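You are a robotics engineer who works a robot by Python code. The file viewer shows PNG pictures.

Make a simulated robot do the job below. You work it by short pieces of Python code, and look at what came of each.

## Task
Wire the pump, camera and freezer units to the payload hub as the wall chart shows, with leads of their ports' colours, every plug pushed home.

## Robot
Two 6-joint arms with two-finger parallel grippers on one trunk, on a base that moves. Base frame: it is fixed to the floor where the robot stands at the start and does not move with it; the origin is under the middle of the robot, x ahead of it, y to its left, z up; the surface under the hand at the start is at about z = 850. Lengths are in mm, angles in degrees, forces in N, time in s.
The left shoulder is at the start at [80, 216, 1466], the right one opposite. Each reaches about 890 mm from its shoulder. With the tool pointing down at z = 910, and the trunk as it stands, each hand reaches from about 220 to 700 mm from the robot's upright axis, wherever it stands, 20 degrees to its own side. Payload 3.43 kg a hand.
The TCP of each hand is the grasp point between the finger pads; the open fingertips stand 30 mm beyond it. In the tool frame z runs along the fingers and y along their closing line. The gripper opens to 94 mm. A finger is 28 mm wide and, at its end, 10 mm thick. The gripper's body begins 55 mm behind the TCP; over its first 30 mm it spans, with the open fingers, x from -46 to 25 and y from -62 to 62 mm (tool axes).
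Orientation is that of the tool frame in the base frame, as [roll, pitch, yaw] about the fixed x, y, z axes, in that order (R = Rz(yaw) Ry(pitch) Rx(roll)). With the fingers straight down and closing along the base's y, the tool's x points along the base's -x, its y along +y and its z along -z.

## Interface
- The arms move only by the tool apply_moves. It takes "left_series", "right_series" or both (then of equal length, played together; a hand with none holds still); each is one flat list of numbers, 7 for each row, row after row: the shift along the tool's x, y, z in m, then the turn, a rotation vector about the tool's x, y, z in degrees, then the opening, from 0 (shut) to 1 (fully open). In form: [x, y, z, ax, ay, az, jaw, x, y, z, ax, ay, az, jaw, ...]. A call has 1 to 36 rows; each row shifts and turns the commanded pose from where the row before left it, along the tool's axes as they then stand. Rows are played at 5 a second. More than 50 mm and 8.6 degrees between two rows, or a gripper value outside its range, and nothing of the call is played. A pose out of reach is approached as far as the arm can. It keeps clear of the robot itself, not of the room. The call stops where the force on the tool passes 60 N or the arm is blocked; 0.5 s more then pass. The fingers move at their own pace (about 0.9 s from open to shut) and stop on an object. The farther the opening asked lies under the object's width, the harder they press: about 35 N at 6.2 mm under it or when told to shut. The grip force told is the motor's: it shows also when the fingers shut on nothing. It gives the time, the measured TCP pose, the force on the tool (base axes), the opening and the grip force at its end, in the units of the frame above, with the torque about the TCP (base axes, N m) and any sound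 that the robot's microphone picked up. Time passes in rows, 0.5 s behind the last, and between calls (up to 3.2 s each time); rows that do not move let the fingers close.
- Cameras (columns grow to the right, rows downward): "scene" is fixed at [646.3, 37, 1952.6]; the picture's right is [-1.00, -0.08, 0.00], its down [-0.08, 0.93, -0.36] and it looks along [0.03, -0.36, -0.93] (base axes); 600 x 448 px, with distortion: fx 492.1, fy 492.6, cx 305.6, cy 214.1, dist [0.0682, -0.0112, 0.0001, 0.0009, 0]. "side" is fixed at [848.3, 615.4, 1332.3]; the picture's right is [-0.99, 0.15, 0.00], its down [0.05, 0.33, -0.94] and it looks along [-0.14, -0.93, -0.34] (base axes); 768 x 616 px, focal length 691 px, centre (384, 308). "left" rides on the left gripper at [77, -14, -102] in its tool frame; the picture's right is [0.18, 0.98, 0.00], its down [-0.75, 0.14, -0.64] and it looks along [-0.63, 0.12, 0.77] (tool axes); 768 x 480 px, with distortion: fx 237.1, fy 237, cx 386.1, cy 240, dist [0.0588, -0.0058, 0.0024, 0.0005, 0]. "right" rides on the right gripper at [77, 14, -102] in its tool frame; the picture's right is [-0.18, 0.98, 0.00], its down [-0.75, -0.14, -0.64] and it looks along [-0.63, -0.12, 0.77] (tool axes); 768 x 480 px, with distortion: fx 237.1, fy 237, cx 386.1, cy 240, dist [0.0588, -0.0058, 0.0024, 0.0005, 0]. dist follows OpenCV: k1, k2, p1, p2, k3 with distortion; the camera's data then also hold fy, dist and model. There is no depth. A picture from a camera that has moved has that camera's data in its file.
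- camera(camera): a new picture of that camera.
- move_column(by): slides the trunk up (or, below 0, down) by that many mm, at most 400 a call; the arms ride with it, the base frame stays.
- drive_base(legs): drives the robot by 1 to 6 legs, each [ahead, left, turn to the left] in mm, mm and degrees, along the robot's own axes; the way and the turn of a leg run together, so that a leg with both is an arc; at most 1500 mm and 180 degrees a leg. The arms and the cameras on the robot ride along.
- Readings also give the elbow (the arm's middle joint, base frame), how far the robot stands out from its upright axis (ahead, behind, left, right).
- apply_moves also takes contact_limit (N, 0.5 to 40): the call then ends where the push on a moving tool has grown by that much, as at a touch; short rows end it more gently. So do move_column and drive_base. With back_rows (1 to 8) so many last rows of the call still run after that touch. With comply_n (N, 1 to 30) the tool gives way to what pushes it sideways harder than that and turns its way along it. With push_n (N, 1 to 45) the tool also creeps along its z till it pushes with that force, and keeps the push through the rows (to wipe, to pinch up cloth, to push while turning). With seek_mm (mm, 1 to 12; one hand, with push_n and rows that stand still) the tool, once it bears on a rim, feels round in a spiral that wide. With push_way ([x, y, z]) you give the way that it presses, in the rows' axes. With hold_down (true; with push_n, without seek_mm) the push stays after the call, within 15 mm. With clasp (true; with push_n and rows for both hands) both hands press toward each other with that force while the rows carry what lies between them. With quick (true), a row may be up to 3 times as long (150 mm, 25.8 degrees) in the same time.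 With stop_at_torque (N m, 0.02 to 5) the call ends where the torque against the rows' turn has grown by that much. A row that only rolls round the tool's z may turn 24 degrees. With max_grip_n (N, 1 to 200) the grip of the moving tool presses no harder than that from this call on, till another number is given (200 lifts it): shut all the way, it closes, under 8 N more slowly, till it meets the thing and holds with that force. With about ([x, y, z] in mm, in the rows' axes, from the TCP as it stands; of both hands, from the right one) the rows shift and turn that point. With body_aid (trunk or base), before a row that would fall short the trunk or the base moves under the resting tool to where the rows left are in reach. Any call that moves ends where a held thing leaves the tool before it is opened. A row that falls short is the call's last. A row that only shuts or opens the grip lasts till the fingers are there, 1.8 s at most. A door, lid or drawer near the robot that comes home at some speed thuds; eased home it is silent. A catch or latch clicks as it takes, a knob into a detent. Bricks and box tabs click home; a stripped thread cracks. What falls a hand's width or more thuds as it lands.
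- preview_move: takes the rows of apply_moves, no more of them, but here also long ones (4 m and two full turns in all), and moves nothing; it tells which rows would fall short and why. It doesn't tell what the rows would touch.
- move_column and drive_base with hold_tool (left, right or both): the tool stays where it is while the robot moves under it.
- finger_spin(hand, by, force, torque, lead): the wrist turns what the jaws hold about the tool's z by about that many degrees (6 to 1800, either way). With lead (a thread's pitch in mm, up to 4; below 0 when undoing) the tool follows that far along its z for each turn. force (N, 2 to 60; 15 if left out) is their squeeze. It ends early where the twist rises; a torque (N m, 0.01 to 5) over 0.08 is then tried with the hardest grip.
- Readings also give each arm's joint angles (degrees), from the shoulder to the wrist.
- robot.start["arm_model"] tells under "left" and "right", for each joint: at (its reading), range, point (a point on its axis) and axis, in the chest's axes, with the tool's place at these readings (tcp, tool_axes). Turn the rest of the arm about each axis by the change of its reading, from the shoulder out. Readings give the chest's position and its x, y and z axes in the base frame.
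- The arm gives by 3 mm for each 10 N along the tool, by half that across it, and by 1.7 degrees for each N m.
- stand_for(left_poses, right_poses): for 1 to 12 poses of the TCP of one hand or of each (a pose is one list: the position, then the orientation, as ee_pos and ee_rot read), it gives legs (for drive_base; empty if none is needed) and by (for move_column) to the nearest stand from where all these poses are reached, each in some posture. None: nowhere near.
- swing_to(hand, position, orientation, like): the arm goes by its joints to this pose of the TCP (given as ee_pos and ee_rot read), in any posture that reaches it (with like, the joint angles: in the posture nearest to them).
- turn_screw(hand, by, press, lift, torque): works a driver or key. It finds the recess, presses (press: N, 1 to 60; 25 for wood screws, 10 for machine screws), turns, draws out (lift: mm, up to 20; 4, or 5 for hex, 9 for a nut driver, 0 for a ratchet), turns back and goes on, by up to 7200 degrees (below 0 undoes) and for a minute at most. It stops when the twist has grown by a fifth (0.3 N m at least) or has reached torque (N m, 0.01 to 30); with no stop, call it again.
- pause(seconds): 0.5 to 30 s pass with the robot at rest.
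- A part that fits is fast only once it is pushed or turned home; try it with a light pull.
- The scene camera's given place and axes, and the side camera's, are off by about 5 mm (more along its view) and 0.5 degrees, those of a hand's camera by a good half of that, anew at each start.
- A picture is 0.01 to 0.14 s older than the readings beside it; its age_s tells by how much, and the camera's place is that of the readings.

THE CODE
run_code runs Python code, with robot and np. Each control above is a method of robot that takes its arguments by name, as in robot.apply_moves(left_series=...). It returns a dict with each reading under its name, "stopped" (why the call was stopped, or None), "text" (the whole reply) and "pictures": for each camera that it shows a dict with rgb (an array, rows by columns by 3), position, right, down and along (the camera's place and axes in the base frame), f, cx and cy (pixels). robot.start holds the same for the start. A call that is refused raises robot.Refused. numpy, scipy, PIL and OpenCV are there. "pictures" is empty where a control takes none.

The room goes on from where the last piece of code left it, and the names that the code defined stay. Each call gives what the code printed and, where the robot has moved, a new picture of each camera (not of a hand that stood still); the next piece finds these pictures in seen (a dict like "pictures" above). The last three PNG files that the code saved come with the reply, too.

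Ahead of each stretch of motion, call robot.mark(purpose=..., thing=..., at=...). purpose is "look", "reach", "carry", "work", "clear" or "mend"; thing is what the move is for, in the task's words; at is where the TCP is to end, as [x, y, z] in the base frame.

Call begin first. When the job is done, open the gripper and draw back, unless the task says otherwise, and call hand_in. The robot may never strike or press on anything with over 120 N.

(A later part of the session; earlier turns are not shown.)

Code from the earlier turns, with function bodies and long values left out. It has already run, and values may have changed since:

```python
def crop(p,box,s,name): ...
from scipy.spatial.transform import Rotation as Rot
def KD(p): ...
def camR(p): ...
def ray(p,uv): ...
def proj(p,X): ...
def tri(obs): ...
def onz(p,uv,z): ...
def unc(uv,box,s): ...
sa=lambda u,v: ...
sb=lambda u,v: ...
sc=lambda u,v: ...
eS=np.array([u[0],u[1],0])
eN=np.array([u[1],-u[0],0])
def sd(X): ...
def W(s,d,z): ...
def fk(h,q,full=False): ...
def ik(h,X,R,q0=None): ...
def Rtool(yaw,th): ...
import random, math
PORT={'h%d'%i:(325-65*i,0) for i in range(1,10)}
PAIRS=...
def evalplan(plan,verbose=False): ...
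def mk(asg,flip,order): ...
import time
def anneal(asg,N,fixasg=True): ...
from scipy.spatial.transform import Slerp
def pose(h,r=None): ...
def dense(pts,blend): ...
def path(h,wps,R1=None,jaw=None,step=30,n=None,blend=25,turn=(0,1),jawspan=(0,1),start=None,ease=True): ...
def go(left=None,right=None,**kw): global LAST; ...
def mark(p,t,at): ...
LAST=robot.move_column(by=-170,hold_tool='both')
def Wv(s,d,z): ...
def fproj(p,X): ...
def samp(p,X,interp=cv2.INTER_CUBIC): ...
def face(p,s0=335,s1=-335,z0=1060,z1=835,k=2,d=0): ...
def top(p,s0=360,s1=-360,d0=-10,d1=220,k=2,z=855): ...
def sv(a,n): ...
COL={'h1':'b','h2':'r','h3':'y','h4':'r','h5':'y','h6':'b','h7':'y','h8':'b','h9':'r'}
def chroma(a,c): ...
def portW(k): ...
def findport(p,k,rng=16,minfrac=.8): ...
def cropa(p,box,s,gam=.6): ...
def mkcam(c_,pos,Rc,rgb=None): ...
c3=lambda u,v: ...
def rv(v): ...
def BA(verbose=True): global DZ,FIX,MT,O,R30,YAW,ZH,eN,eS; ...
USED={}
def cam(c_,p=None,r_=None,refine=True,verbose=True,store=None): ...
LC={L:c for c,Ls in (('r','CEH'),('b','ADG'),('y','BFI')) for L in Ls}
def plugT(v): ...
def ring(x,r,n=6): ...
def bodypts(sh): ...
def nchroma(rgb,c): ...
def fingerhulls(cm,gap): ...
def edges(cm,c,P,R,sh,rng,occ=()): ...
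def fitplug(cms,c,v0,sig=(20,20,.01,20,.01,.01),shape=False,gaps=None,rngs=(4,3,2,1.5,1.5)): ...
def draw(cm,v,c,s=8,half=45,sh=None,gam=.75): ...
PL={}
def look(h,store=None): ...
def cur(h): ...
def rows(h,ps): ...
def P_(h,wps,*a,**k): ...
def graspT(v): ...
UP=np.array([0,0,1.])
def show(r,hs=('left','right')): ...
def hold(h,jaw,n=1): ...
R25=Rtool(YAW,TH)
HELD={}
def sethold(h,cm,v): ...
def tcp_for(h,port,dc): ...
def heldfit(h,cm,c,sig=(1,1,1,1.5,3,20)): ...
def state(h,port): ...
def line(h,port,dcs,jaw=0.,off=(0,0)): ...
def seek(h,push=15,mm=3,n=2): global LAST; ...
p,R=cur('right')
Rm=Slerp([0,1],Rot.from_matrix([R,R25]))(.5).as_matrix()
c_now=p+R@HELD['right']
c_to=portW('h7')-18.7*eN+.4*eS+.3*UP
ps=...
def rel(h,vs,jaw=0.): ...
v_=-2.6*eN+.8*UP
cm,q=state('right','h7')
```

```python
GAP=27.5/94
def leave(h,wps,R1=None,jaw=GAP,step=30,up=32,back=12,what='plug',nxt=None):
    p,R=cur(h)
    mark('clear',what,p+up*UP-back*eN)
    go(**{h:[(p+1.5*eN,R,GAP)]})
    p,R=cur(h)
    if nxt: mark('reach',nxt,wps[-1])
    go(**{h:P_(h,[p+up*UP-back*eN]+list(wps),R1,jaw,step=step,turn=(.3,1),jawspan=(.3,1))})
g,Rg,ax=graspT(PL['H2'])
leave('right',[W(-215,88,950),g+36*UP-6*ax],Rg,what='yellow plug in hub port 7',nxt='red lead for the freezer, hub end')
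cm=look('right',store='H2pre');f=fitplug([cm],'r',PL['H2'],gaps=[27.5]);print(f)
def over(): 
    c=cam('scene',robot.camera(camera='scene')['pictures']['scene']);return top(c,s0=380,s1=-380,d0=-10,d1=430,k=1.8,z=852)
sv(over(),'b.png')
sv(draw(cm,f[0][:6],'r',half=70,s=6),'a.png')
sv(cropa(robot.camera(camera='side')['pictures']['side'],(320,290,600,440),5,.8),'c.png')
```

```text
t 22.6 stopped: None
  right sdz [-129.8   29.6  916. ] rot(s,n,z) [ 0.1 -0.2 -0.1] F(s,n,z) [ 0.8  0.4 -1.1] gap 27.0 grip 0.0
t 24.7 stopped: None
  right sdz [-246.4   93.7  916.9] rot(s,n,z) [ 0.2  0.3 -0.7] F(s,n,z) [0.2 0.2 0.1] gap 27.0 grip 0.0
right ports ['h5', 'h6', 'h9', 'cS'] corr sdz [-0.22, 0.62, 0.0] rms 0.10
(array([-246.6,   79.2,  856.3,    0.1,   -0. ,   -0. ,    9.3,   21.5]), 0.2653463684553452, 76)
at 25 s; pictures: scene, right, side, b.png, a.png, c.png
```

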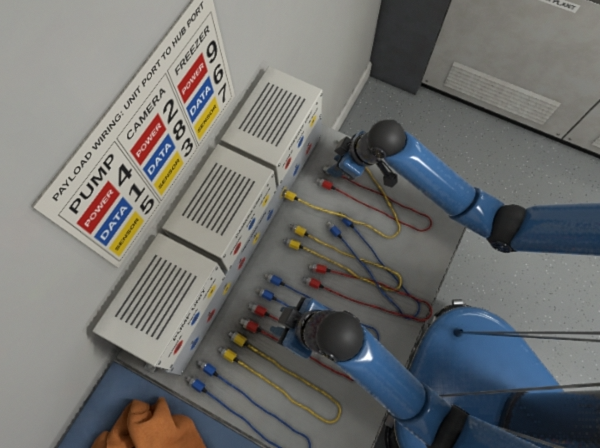

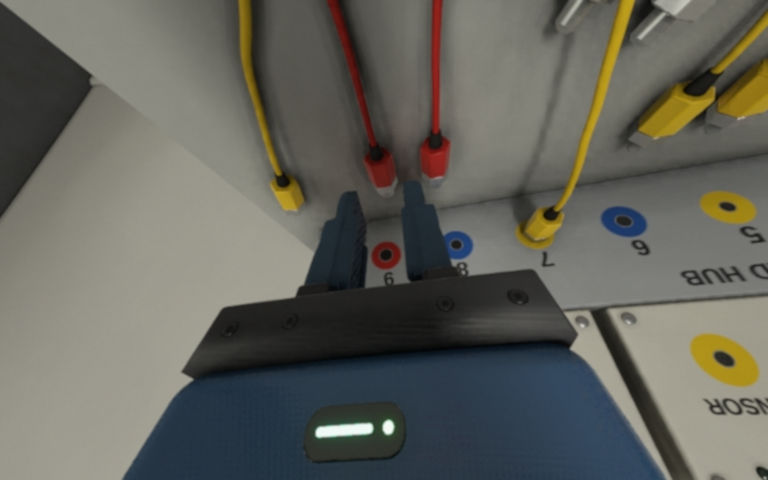

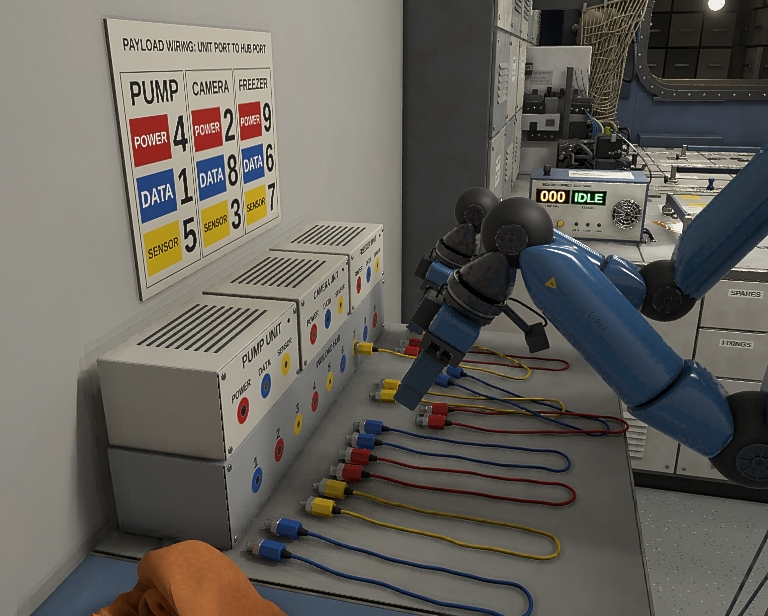

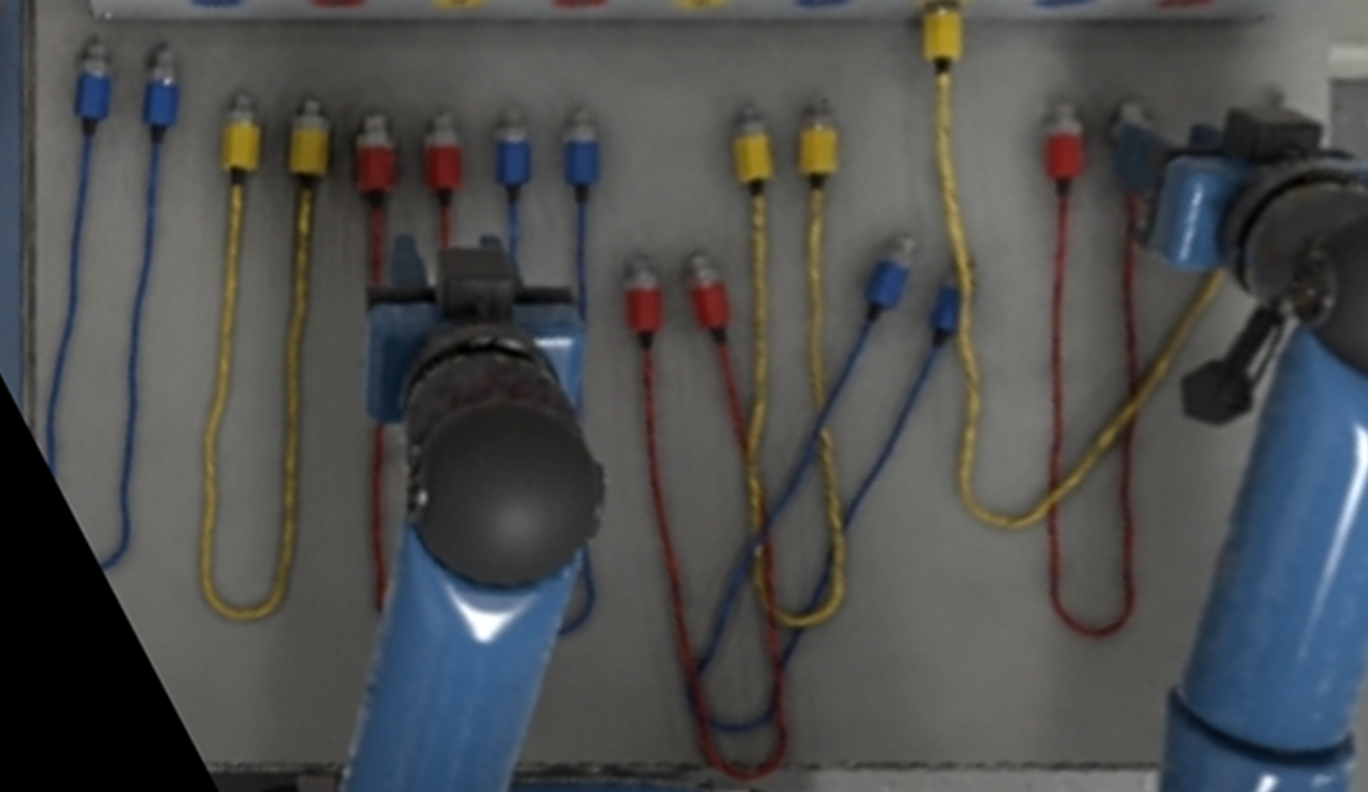

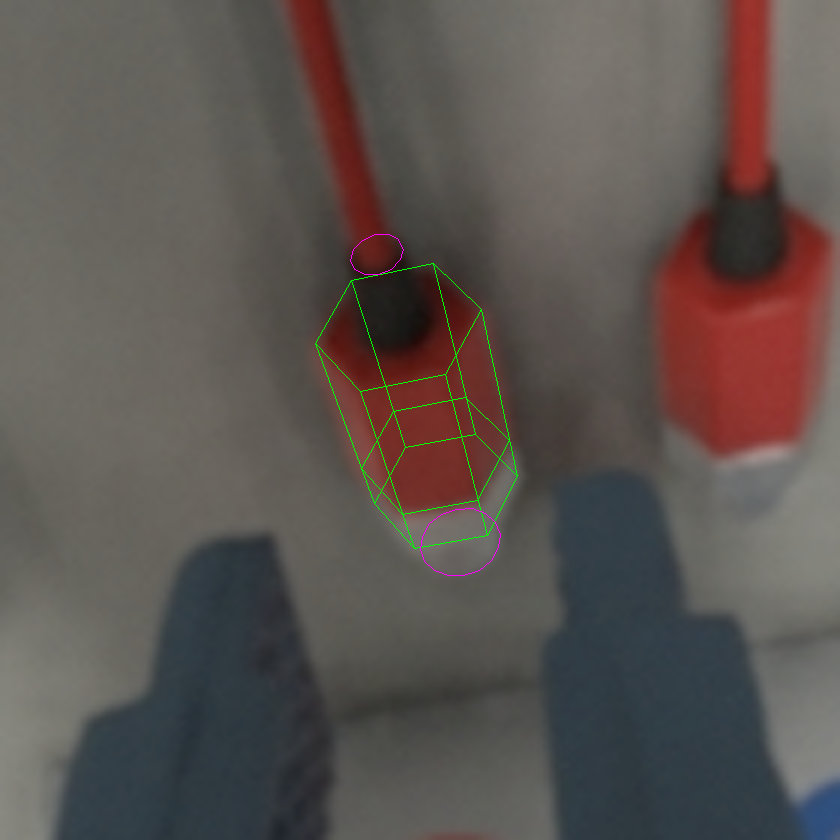

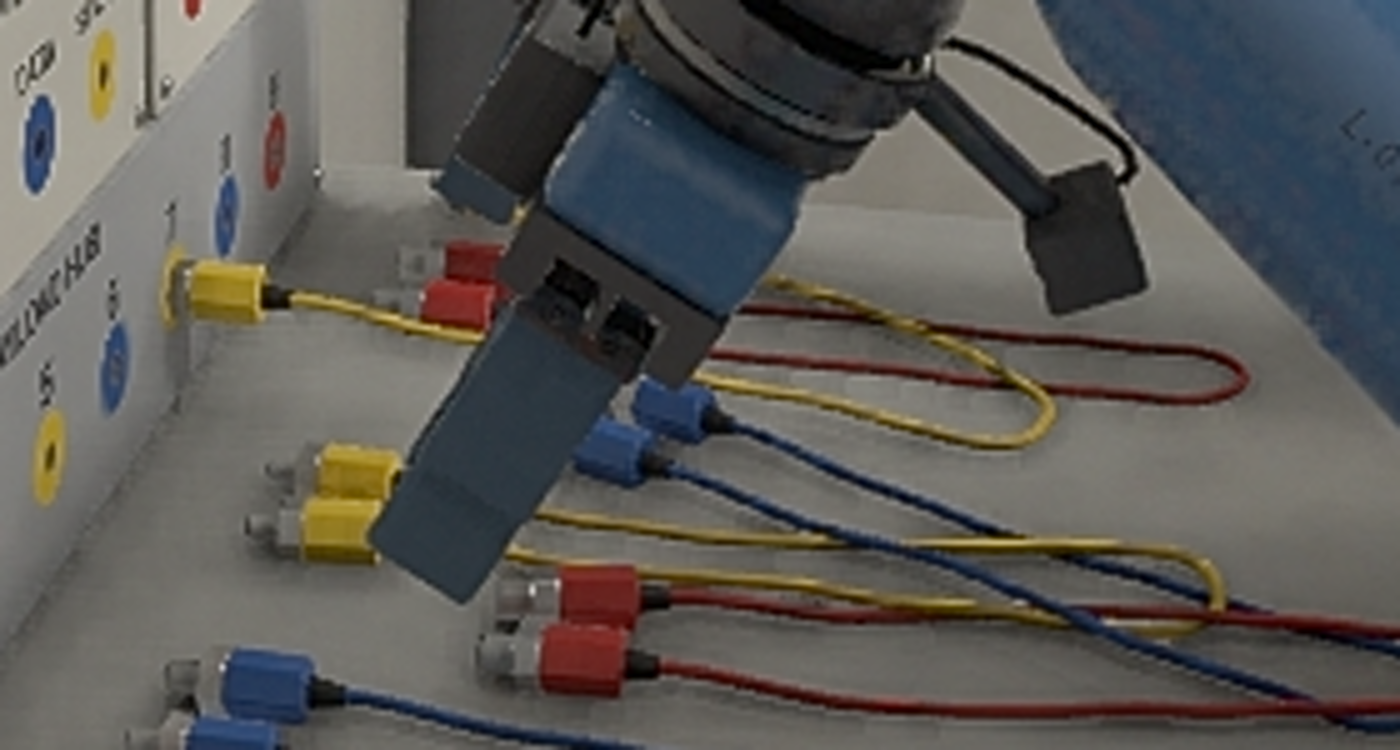

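```python
PP={k:(float(v[0]),float(v[1])) for k,v in PL.items()}
DONE=[('I1','h7'),('H2','h9')]
def evalplan(plan,verbose=False):
    at={k:(PP[k][0],-1) for k in PP};cost=0;filled=[]
    for plug,port in DONE: at[plug]=PORT[port];filled.append(port)
    lasts=-260
    for plug,port in plan:
        s,d=PP[plug];c=0;why=[]
        for k,(sp,up) in at.items():
            if up<0: continue
            so=at[k[0]+('1' if k[1]=='2' else '2')][0]
            m=abs(sp+(so-sp)*(.09 if up==0 else .16)*(max(d+5-40,0)/120)**1.5-s)
            if up==0: cc=6 if m<11 else 2 if m<20 else .7 if m<27 else 0
            else: cc=3 if m<26 else (1.8 if d<130 else 1) if m<52 else 0
            if cc: c+=cc;why.append((k,up,round(m)))
        ps,up=PORT[port]
        if not up:
            for q in filled:
                if PORT[q][1]:
                    if abs(PORT[q][0]-ps)<62: c+=50
                    elif min(s,ps)-50<PORT[q][0]<max(s,ps)+50: c+=3;why.append(('pass',q))
        if min(s,ps)<-115 and max(s,ps)>115: c+=10
        nrem=sum(1 for k,(sp,u) in at.items() if u<0 and k!=plug and min(s,ps)<sp<max(s,ps))
        c+=abs(ps-s)/300+.08*nrem+abs(s-lasts)/3000;lasts=ps
        filled.append(port);at[plug]=(ps,up);cost+=c
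        if verbose: print(plug,port,round(c,1),why)
    return cost
def anneal(asg,N):
    flip={L:random.random()<.5 for L in 'ABCDEFGHI'};flip['I']=False;flip['H']=True
    dn=dict(DONE)
    for L in 'ABCDEFGHI':
        for f_ in (True,False):
            flip2=dict(flip);flip2[L]=f_;m=dict(mk(asg,flip2,list(PP)))
            if any(k[0]==L for k in dn) and all(m[k]==v for k,v in dn.items() if k[0]==L): flip[L]=f_
    free=[L for L in 'ABCDEFGHI' if not any(k[0]==L for k in dn)]
    order=[k for k in PP if k not in dn];random.shuffle(order)
    order=[k for k,p in sorted(mk(asg,flip,order),key=lambda x:PORT[x[1]][1])];n=len(order)
    cur_=evalplan(mk(asg,flip,order));best=(cur_,mk(asg,flip,order))
    for it in range(N):
        f2=dict(flip);o2=list(order)
        if random.random()<.2 and free:
            L=random.choice(free);f2[L]=not f2[L];i,j=o2.index(L+'1'),o2.index(L+'2');o2[i],o2[j]=o2[j],o2[i]
        else: x=o2.pop(random.randrange(n));o2.insert(random.randrange(n),x)
        p=mk(asg,f2,o2);c2=evalplan(p)
        if c2<cur_ or random.random()<math.exp((cur_-c2)/(1.2*(1-it/N)+.02)): flip,order,cur_=f2,o2,c2
        if cur_<best[0]: best=(cur_,p)
    return best
res=[];t0=time.time()
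while time.time()-t0<90:
  for r_ in (0,1):
    for b_ in (0,1):
      for y_ in (0,1):
        R_,B_,Y_=PAIRS['red'],PAIRS['blue'],PAIRS['yel']
        asg={'red':[R_[r_],R_[1-r_],R_[2]],'blue':[B_[0],B_[1+b_],B_[2-b_]],'yel':[Y_[y_],Y_[1-y_],Y_[2]]}
        res.append(anneal(asg,9000)+((r_,b_,y_),))
res.sort(key=lambda x:x[0]);sn=set()
for r_ in res:
    if r_[2] in sn: continue
    sn.add(r_[2]);print('---',round(r_[0],1),r_[2])
    if len(sn)<=5: evalplan(r_[1],True)
```

```text
--- 16.8 (1, 1, 0)
I2 fS 0.2 []
G2 h8 6.2 [('I1', 0, 1)]
H1 fP 2.2 [('G2', 0, 16)]
D2 fD 1.4 []
E1 h4 0.2 []
B2 h5 1.0 []
C2 h2 0.3 []
F2 h3 1.0 []
D1 h6 0.7 []
C1 cP 1.2 [('C2', 0, 23)]
B1 pS 0.4 []
A2 h1 0.1 []
A1 pD 0.4 []
E2 pP 1.1 []
F1 cS 0.2 []
G1 cD 0.4 []
--- 18.8 (1, 0, 0)
I2 fS 0.2 []
D2 h8 1.4 []
E1 h4 0.2 []
B2 h5 1.0 []
C2 h2 0.3 []
F2 h3 1.0 []
C1 cP 1.2 [('C2', 0, 23)]
B1 pS 0.4 []
A2 h1 0.1 []
A1 pD 0.4 []
E2 pP 1.1 []
G1 h6 0.3 []
H1 fP 0.9 [('D2', 0, 20)]
F1 cS 0.1 []
D1 cD 2.9 [('C1', 1, 31), ('E1', 0, 26)]
G2 fD 7.3 [('H1', 1, 32), ('I1', 0, 1)]
--- 19.3 (1, 1, 1)
F2 h5 0.5 []
D2 h6 0.7 []
G2 h8 6.2 [('I1', 0, 3)]
H1 fP 2.2 [('G2', 0, 16)]
D1 fD 1.5 []
E1 h4 0.2 []
C2 cP 0.3 []
B2 h3 0.4 []
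C1 h2 0.1 []
F1 pS 0.8 []
B1 cS 1.1 []
A2 h1 0.2 []
A1 pD 0.4 []
E2 pP 4.1 [('B1', 1, 14)]
I2 fS 0.3 []
G1 cD 0.4 []
--- 19.9 (1, 0, 1)
I2 fS 0.2 []
D2 h8 1.4 []
E2 h4 0.4 []
F1 h5 0.2 []
D1 cD 0.4 []
C2 cP 0.3 []
C1 h2 0.1 []
B1 h3 0.5 []
A2 h1 0.2 []
E1 pP 1.0 []
F2 pS 0.9 []
G2 h6 6.5 [('I1', 0, 1)]
H1 fP 2.2 [('D2', 0, 18)]
G1 fD 0.4 []
B2 cS 3.0 [('C1', 0, 16)]
A1 pD 2.3 [('E1', 1, 49)]
--- 20.0 (0, 1, 1)
I2 fS 0.2 []
G2 h8 6.2 [('I1', 0, 1)]
H1 fP 2.2 [('G2', 0, 16)]
F2 h5 0.4 []
D2 fD 1.3 []
D1 h6 0.9 []
C2 h4 0.3 []
B1 h3 0.6 []
A2 h1 0.2 []
C1 pP 0.5 []
E1 h2 0.7 []
F1 pS 0.8 []
E2 cP 0.3 []
B2 cS 2.9 [('E1', 0, 16)]
G1 cD 0.4 []
A1 pD 2.3 [('C1', 1, 49)]
--- 20.4 (0, 1, 0)
--- 20.8 (0, 0, 1)
--- 21.6 (0, 0, 0)
at 25 s; pictures: none, as the robot has not moved
```

```python
def pick(h,key,v,via=None,n=None,dz=-.3):
    PL[key]=np.array(v);g,Rg,ax=graspT(v);g=g+dz*UP
    ps=P_(h,(via or [g+10*UP-1*ax])+[g],Rg,GAP,step=16,n=n,blend=8,turn=(0,.6),jawspan=(0,.4))
    go(**{h:ps+[(g,Rg,GAP),(g,Rg,0.)]})
    cm=look(h);P,_=plugT(v);HELD[h]=cm['R'].T@(P-cm['tcp']);print('lateral offset before closing %.1f'%HELD[h][1]);HELD[h][1]=0
    print('in hand (s,n,z)',np.array([eS,eN,UP])@(R25@HELD[h]));return cm
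def carry(h,port,via,what,step=26,dc=35,turn=(.15,.85)):
    tg=tcp_for(h,port,dc);mark('carry',what,tcp_for(h,port,18.7))
    go(**{h:P_(h,list(via)+[tg],R25,step=step,turn=turn)})
    cm=look(h,store=port+'pre');v0,v=heldfit(h,cm,COL[port]);print('port',sd(portW(port)))
    sv(np.hstack([draw(cm,v0,COL[port],half=45,s=8),draw(cm,v,COL[port],half=45,s=8)]),'a.png');return cm,v0,v
cm=pick('right','H2',f[0][:6])
p,_=cur('right')
cm,v0,v=carry('right','h9',[W(-250,84,sd(p)[2]+32),tcp_for('right','h9',52)],'red lead to hub port 9',step=20)
```

```text
t 26.2 stopped: None
  right sdz [-245.5   88.7  882.5] rot(s,n,z) [-0.  0.  0.] F(s,n,z) [-0.1 -0.4  3.9] gap 17.9 grip 34.7
right ports ['h6'] corr sdz [-0.55, -0.47, 0.11] rms 0.01
lateral offset before closing -0.6
in hand (s,n,z) [ -0.    9.  -26.3]
t 27.6 stopped: None
  right sdz [-262.    44.3  916.1] rot(s,n,z) [ 0.1 -0.   0.1] F(s,n,z) [ 0.8 -0.2  0.2] gap 17.8 grip 35.6
right ports ['h6', 'h8'] corr sdz [0.34, -0.34, -0.42] rms 0.02
expected [-261.6   35.1  889.4    0.1   -0.1    0. ] fit [-261.5   34.6  889.7    1.3   -1.8   -1.7] 0.2 26
port [-260.     0.   889.7]
at 28 s; pictures: scene, right, side, a.png
```

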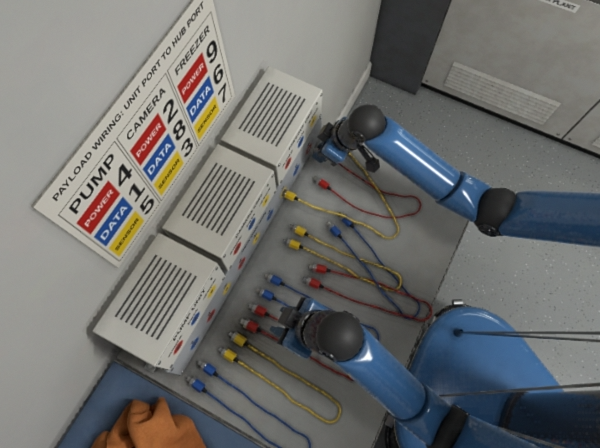

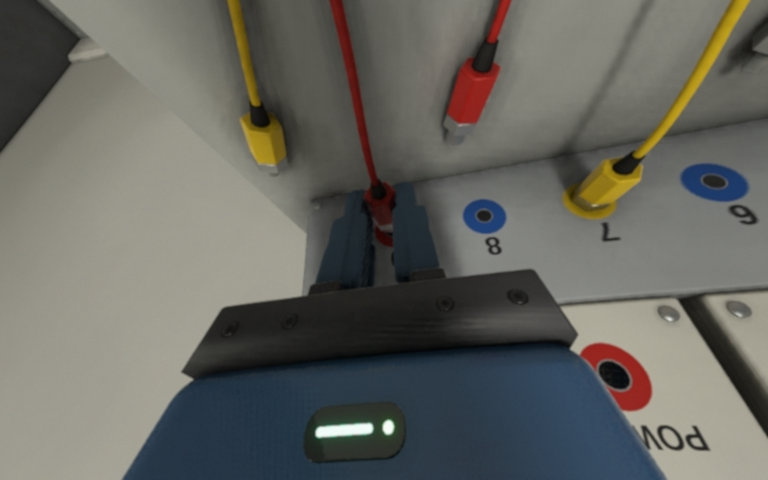

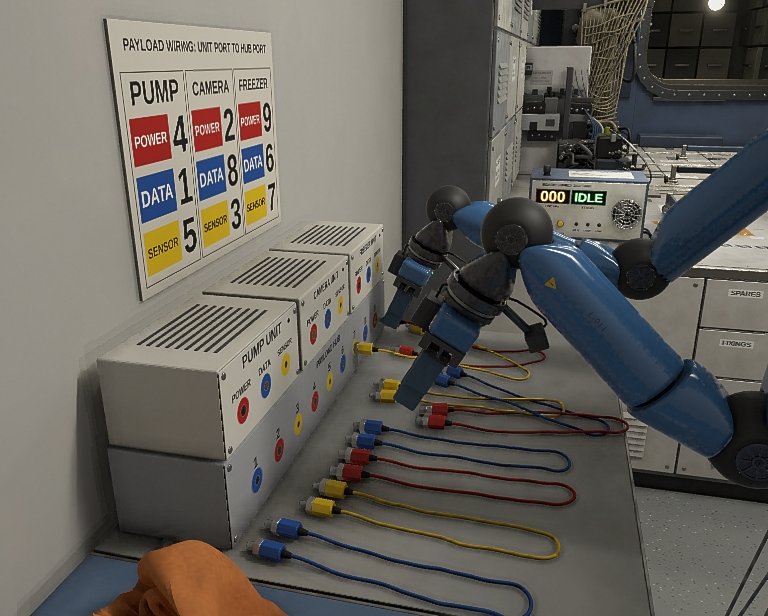

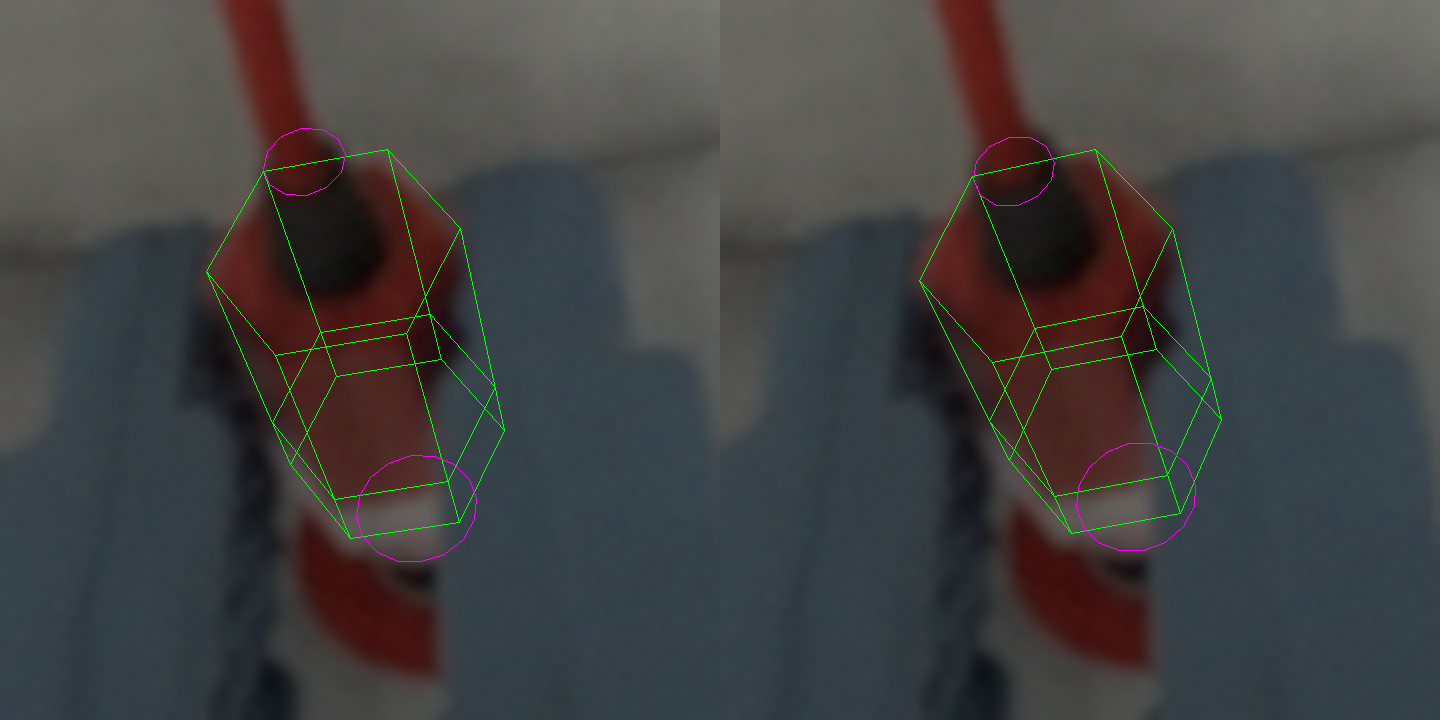

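```python
OFF={'right':(.5,.1),'left':(0,0)}
def push(h,port,what,lim=15):
    USED[port]=1;mark('work',what,tcp_for(h,port,18.7))
    go(**{h:line(h,port,[31.5,29.5,27,24,21,18,15,12.5,11],off=OFF[h])},contact_limit=lim)
    cm,q=state(h,port);sv(draw(cm,[*sd(cm['tcp']+cm['R']@HELD[h]),0,0,0],COL[port]),'a.png');return cm,q
cm,q=push('right','h9','red plug into hub port 9')
```

```text
t 30.1 stopped: stopped in row 9 (right hand): the force on the tool changed by as much as was asked; the commanded pose now lies on the row's line, as far along as the tool got
  right sdz [-260.    28.1  916.5] rot(s,n,z) [ 0.1 -0.1 -0. ] F(s,n,z) [-2.1 -6.2  2.1] gap 17.8 grip 35.0
   ['heard: snap', "stopped in row 9 (right hand): the force on the tool changed by as much as was asked; the commanded pose now lies on the row's line, as far along as the tool got"]
right ports ['h8'] corr sdz [0.54, 0.4, -0.36] rms 0.02
plug centre rel. port (s,d,z) [ 0.4 19.6  0.2]
at 30 s; pictures: scene, right, side, a.png
```

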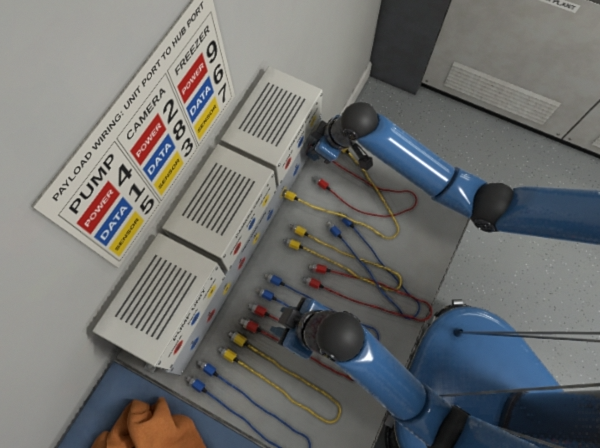

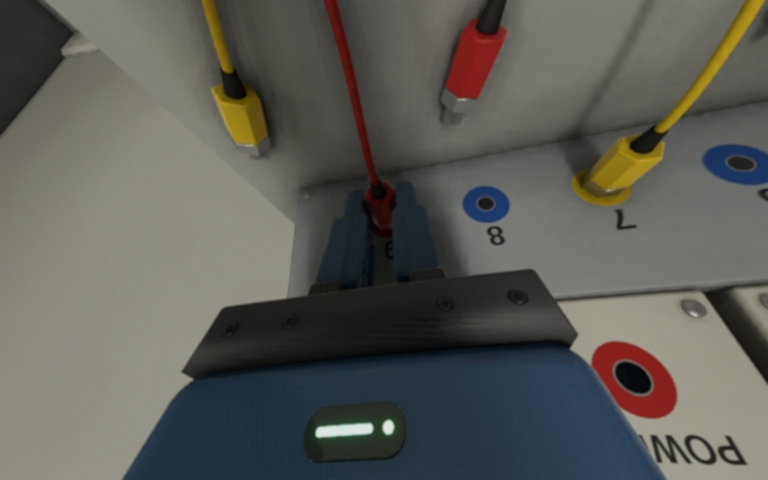

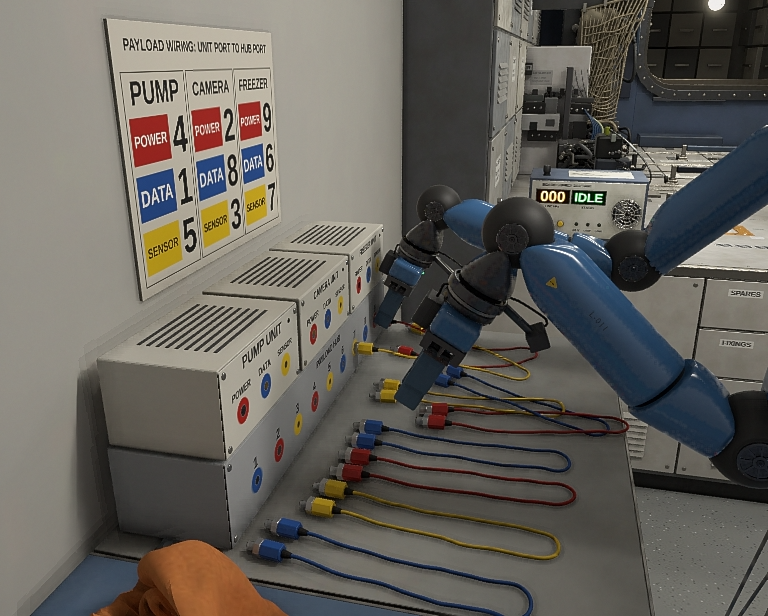

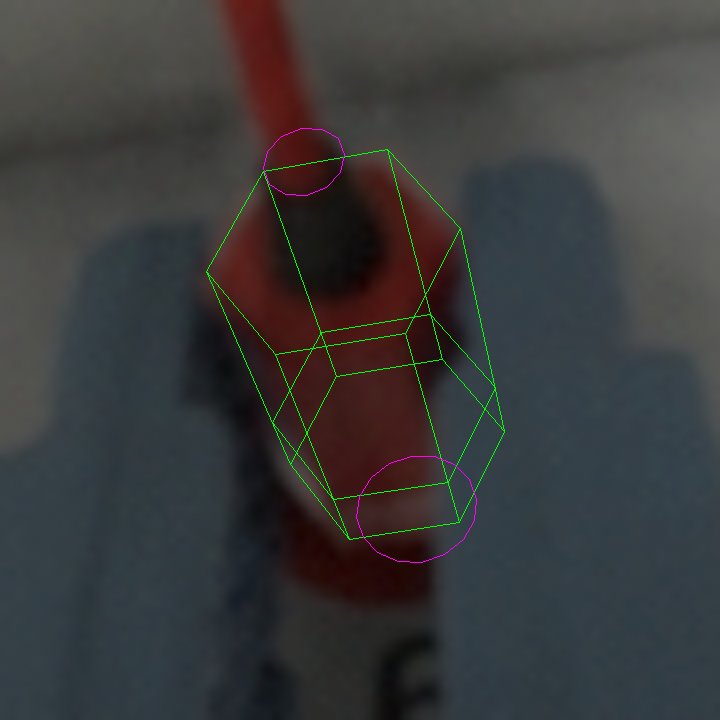

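```python
def tug(h,port,want=4.):
    F=np.array(LAST[h+'_force']);d0=sd(cur(h)[0])[1]
    v_=-(want-F@eN)/2.0*eN+np.clip(F@eS/5,-.8,.8)*eS+np.clip(F[2]/4,-.8,.8)*UP
    go(**{h:rel(h,[v_*.6,v_,v_,v_])})
    cm,q=state(h,port);Fn=np.array(LAST[h+'_force'])@eN;mv=sd(cur(h)[0])[1]-d0
    ok=Fn>2.2 and mv<1.2;print('pull %.1f N, moved %.1f mm'%(Fn,mv),'HOLDS' if ok else 'CHECK');return ok
def hover(h,key,v=None,up=36): 
    g,Rg,ax=graspT(PL[key] if v is None else v);return g+up*UP-6*ax,Rg
def survey(h,key,sig=(20,20,.01,20,.01,.01)):
    cm=look(h,store=key+'pre');f=fitplug([cm],LC[key[0]],PL[key],gaps=[LAST[h+'_finger_gap']],sig=sig);print(key,'was',PL[key][:4],'now',f[0][:4],round(f[1],2),f[2])
    sv(draw(cm,f[0][:6],LC[key[0]],half=70,s=6),'a.png');sv(over(),'b.png');return cm,f[0][:6]
if tug('right','h9'):
    hp,Rg=hover('right','I2')
    leave('right',[W(-300,78,948),hp],Rg,what='red plug in hub port 9',nxt='yellow lead for the freezer, unit end',step=26)
    cm,v=survey('right','I2')
```

```text
t 31.0 stopped: None
  right sdz [-259.9   28.3  916.3] rot(s,n,z) [-0.4 -0.2 -0.2] F(s,n,z) [-2.3  1.8 -1.3] gap 17.8 grip 34.8
right ports ['h8'] corr sdz [0.57, 0.43, -0.41] rms 0.02
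plug centre rel. port (s,d,z) [ 0.6 19.5 -0. ]
pull 1.8 N, moved 0.2 mm CHECK
at 31 s; pictures: scene, side
```

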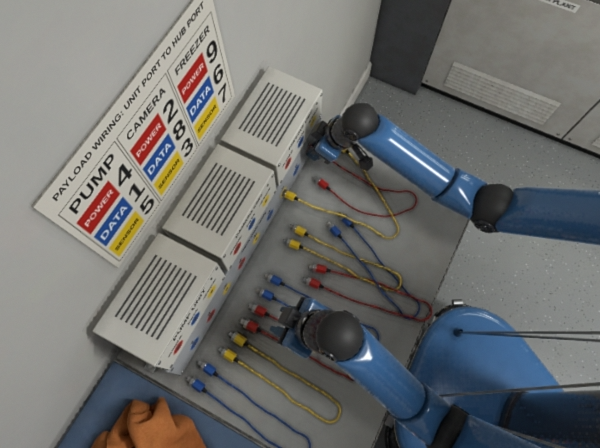

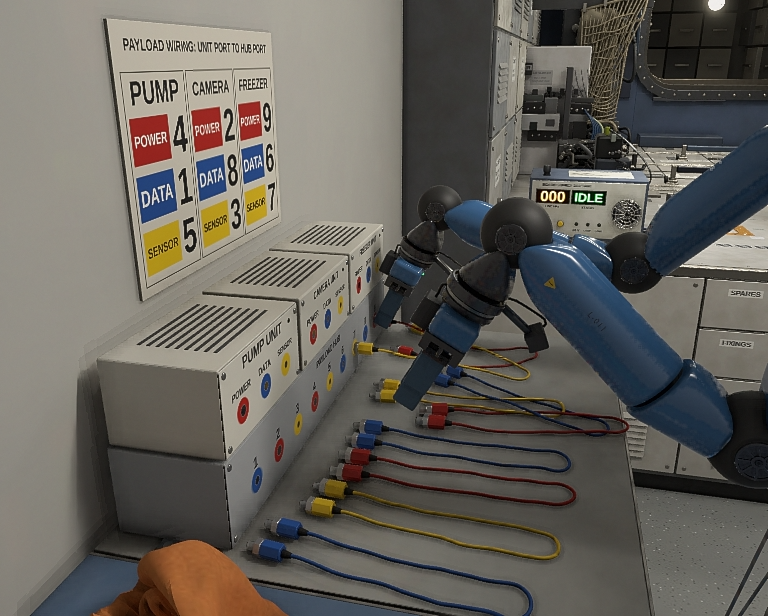

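```python
def tug(h,port,want=4.2):
    F=np.array(LAST[h+'_force']);d0=sd(cur(h)[0])[1]
    v_=-(want-F@eN)/1.65*eN+np.clip(F@eS/5,-.8,.8)*eS+np.clip(F[2]/6,-.5,.5)*UP
    go(**{h:rel(h,[v_*.6,v_,v_,v_])})
    cm,q=state(h,port);Fn=np.array(LAST[h+'_force'])@eN;mv=sd(cur(h)[0])[1]-d0
    ok=Fn>2.2 and mv<1.2;print('pull %.1f N, moved %.1f mm'%(Fn,mv),'HOLDS' if ok else 'CHECK');return ok
if tug('right','h9'):
    hp,Rg=hover('right','I2')
    leave('right',[W(-300,78,948),hp],Rg,what='red plug in hub port 9',nxt='yellow lead for the freezer, unit end',step=26)
    cm,v=survey('right','I2')
```

```text
t 31.9 stopped: None
  right sdz [-259.9   28.6  916.1] rot(s,n,z) [-0.7 -0.2 -0.2] F(s,n,z) [-1.6  6.4 -1.1] gap 17.8 grip 34.9
right ports ['h8'] corr sdz [0.56, 0.41, -0.39] rms 0.02
plug centre rel. port (s,d,z) [ 0.5 19.7 -0.1]
pull 6.4 N, moved 0.3 mm HOLDS
t 32.7 stopped: None
  right sdz [-258.7   30.9  917.4] rot(s,n,z) [-0.3 -0.4 -0.1] F(s,n,z) [-0.1  0.4  0.9] gap 26.9 grip 0.1
t 34.3 stopped: None
  right sdz [-320.4   88.2  917.2] rot(s,n,z) [-0.3 -0.  -0.9] F(s,n,z) [-0.4 -0.1 -0.6] gap 26.9 grip 0.1
right ports ['h8', 'fP'] corr sdz [0.57, 0.07, -0.52] rms 0.06
I2 was [-319.6   72.7  856.3   -1.1] now [-321.8   68.6  856.3  -24.1] 0.42 74
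at 34 s; pictures: scene, right, side, a.png, b.png
```

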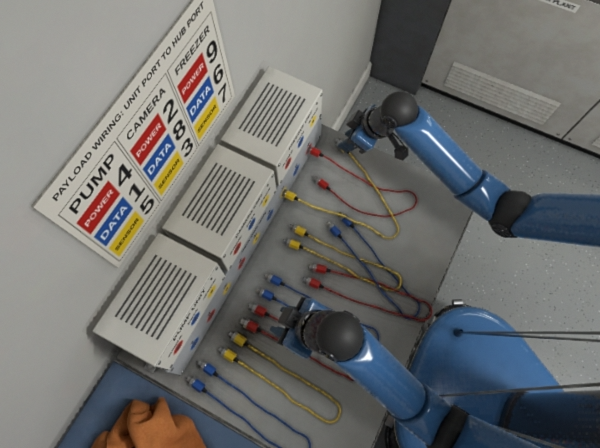

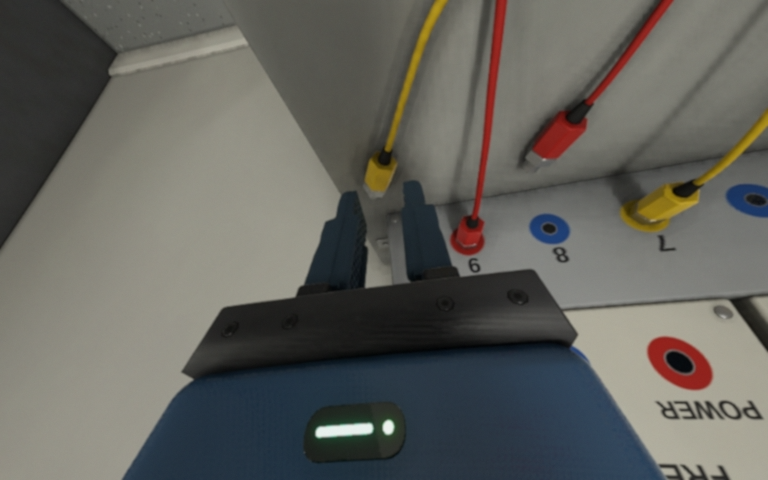

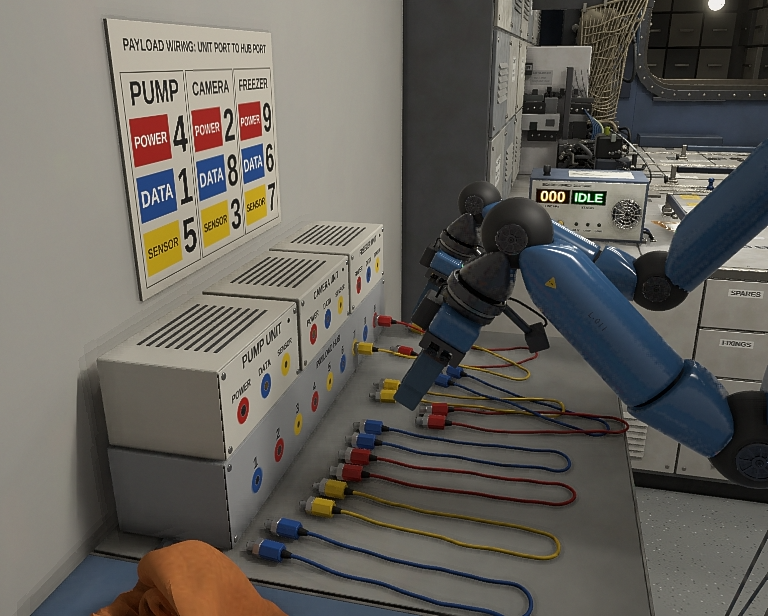

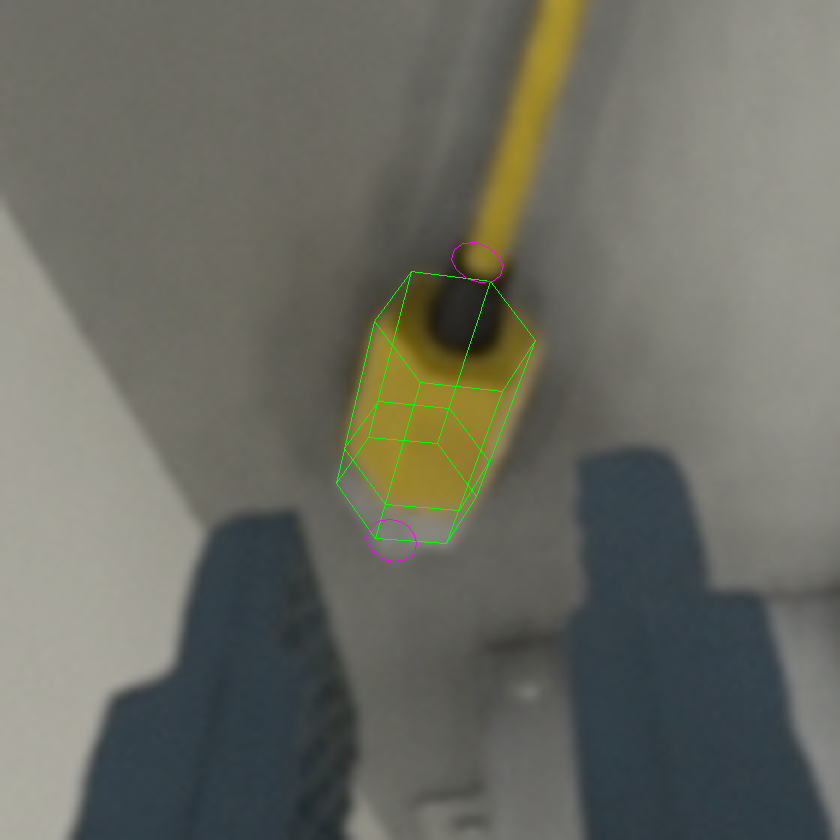

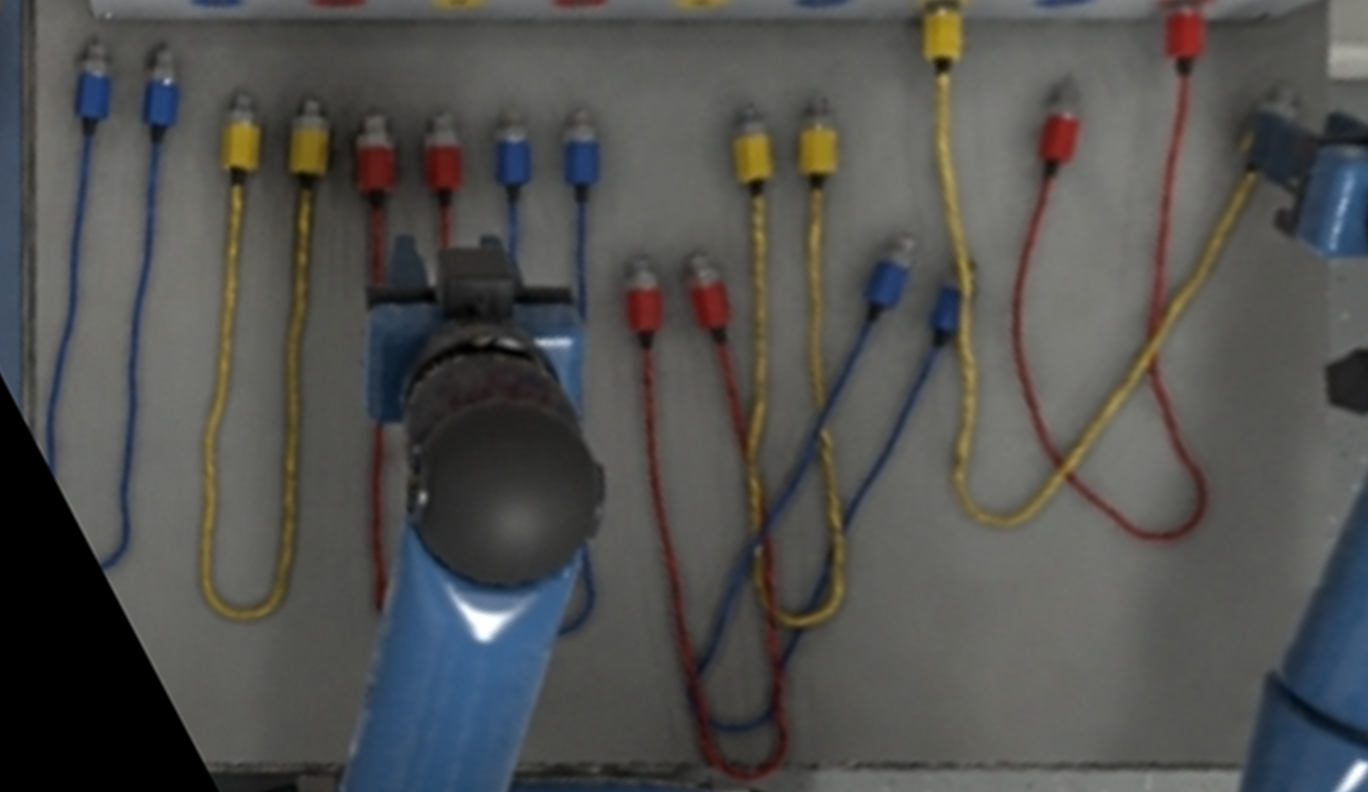

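```python
def pick(h,key,v,via=None,n=None,dz=.4,turn=(0,.6)):
    PL[key]=np.array(v);g,Rg,ax=graspT(v);g=g+dz*UP
    ps=P_(h,(via or [g+14*UP-1*ax])+[g],Rg,GAP,step=16,n=n,blend=8,turn=turn,jawspan=(0,.4))
    go(**{h:ps+[(g,Rg,GAP),(g,Rg,0.)]})
    cm=look(h);P,_=plugT(v);HELD[h]=cm['R'].T@(P-cm['tcp']);print('lateral offset before closing %.1f'%HELD[h][1]);HELD[h][1]=0
    print('in hand (s,n,z)',np.array([eS,eN,UP])@(R25@HELD[h]));return cm
g,Rg,ax=graspT(v)
cm=pick('right','I2',v,via=[g+24*UP-1*ax],turn=(0,.5))
p,_=cur('right');q=sd(p)
cm,v0,v=carry('right','fS',[W(q[0]-3,q[1]+3,q[2]+50),W(-305,72,1005),tcp_for('right','fS',52)],'yellow lead to the freezer sensor port',step=26)
sv(over(),'b.png')
```

```text
t 37.1 stopped: None
  right sdz [-318.3   76.9  884.3] rot(s,n,z) [  0.3   0.2 -24.1] F(s,n,z) [-0.5 -0.3  0.1] gap 18.0 grip 35.0
right ports ['h8'] corr sdz [1.33, 0.78, -1.11] rms 0.02
lateral offset before closing -0.7
in hand (s,n,z) [  0.   10.4 -26.8]
t 39.3 stopped: None
  right sdz [-278.5   45.2 1014.8] rot(s,n,z) [-0.1 -0.2 -0.5] F(s,n,z) [ 0.1 -0.  -0.3] gap 18.0 grip 35.5
right ports ['h6', 'h8', 'fP', 'fD'] corr sdz [-1.14, 1.1, -0.47] rms 0.09
expected [-279.8   35.9  987.5   -0.4    0.     0. ] fit [-279.6   35.6  988.     2.    -0.1    0.3] 0.23 28
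port [-280.     0.   987.7]
at 39 s; pictures: scene, right, side, a.png, b.png
```

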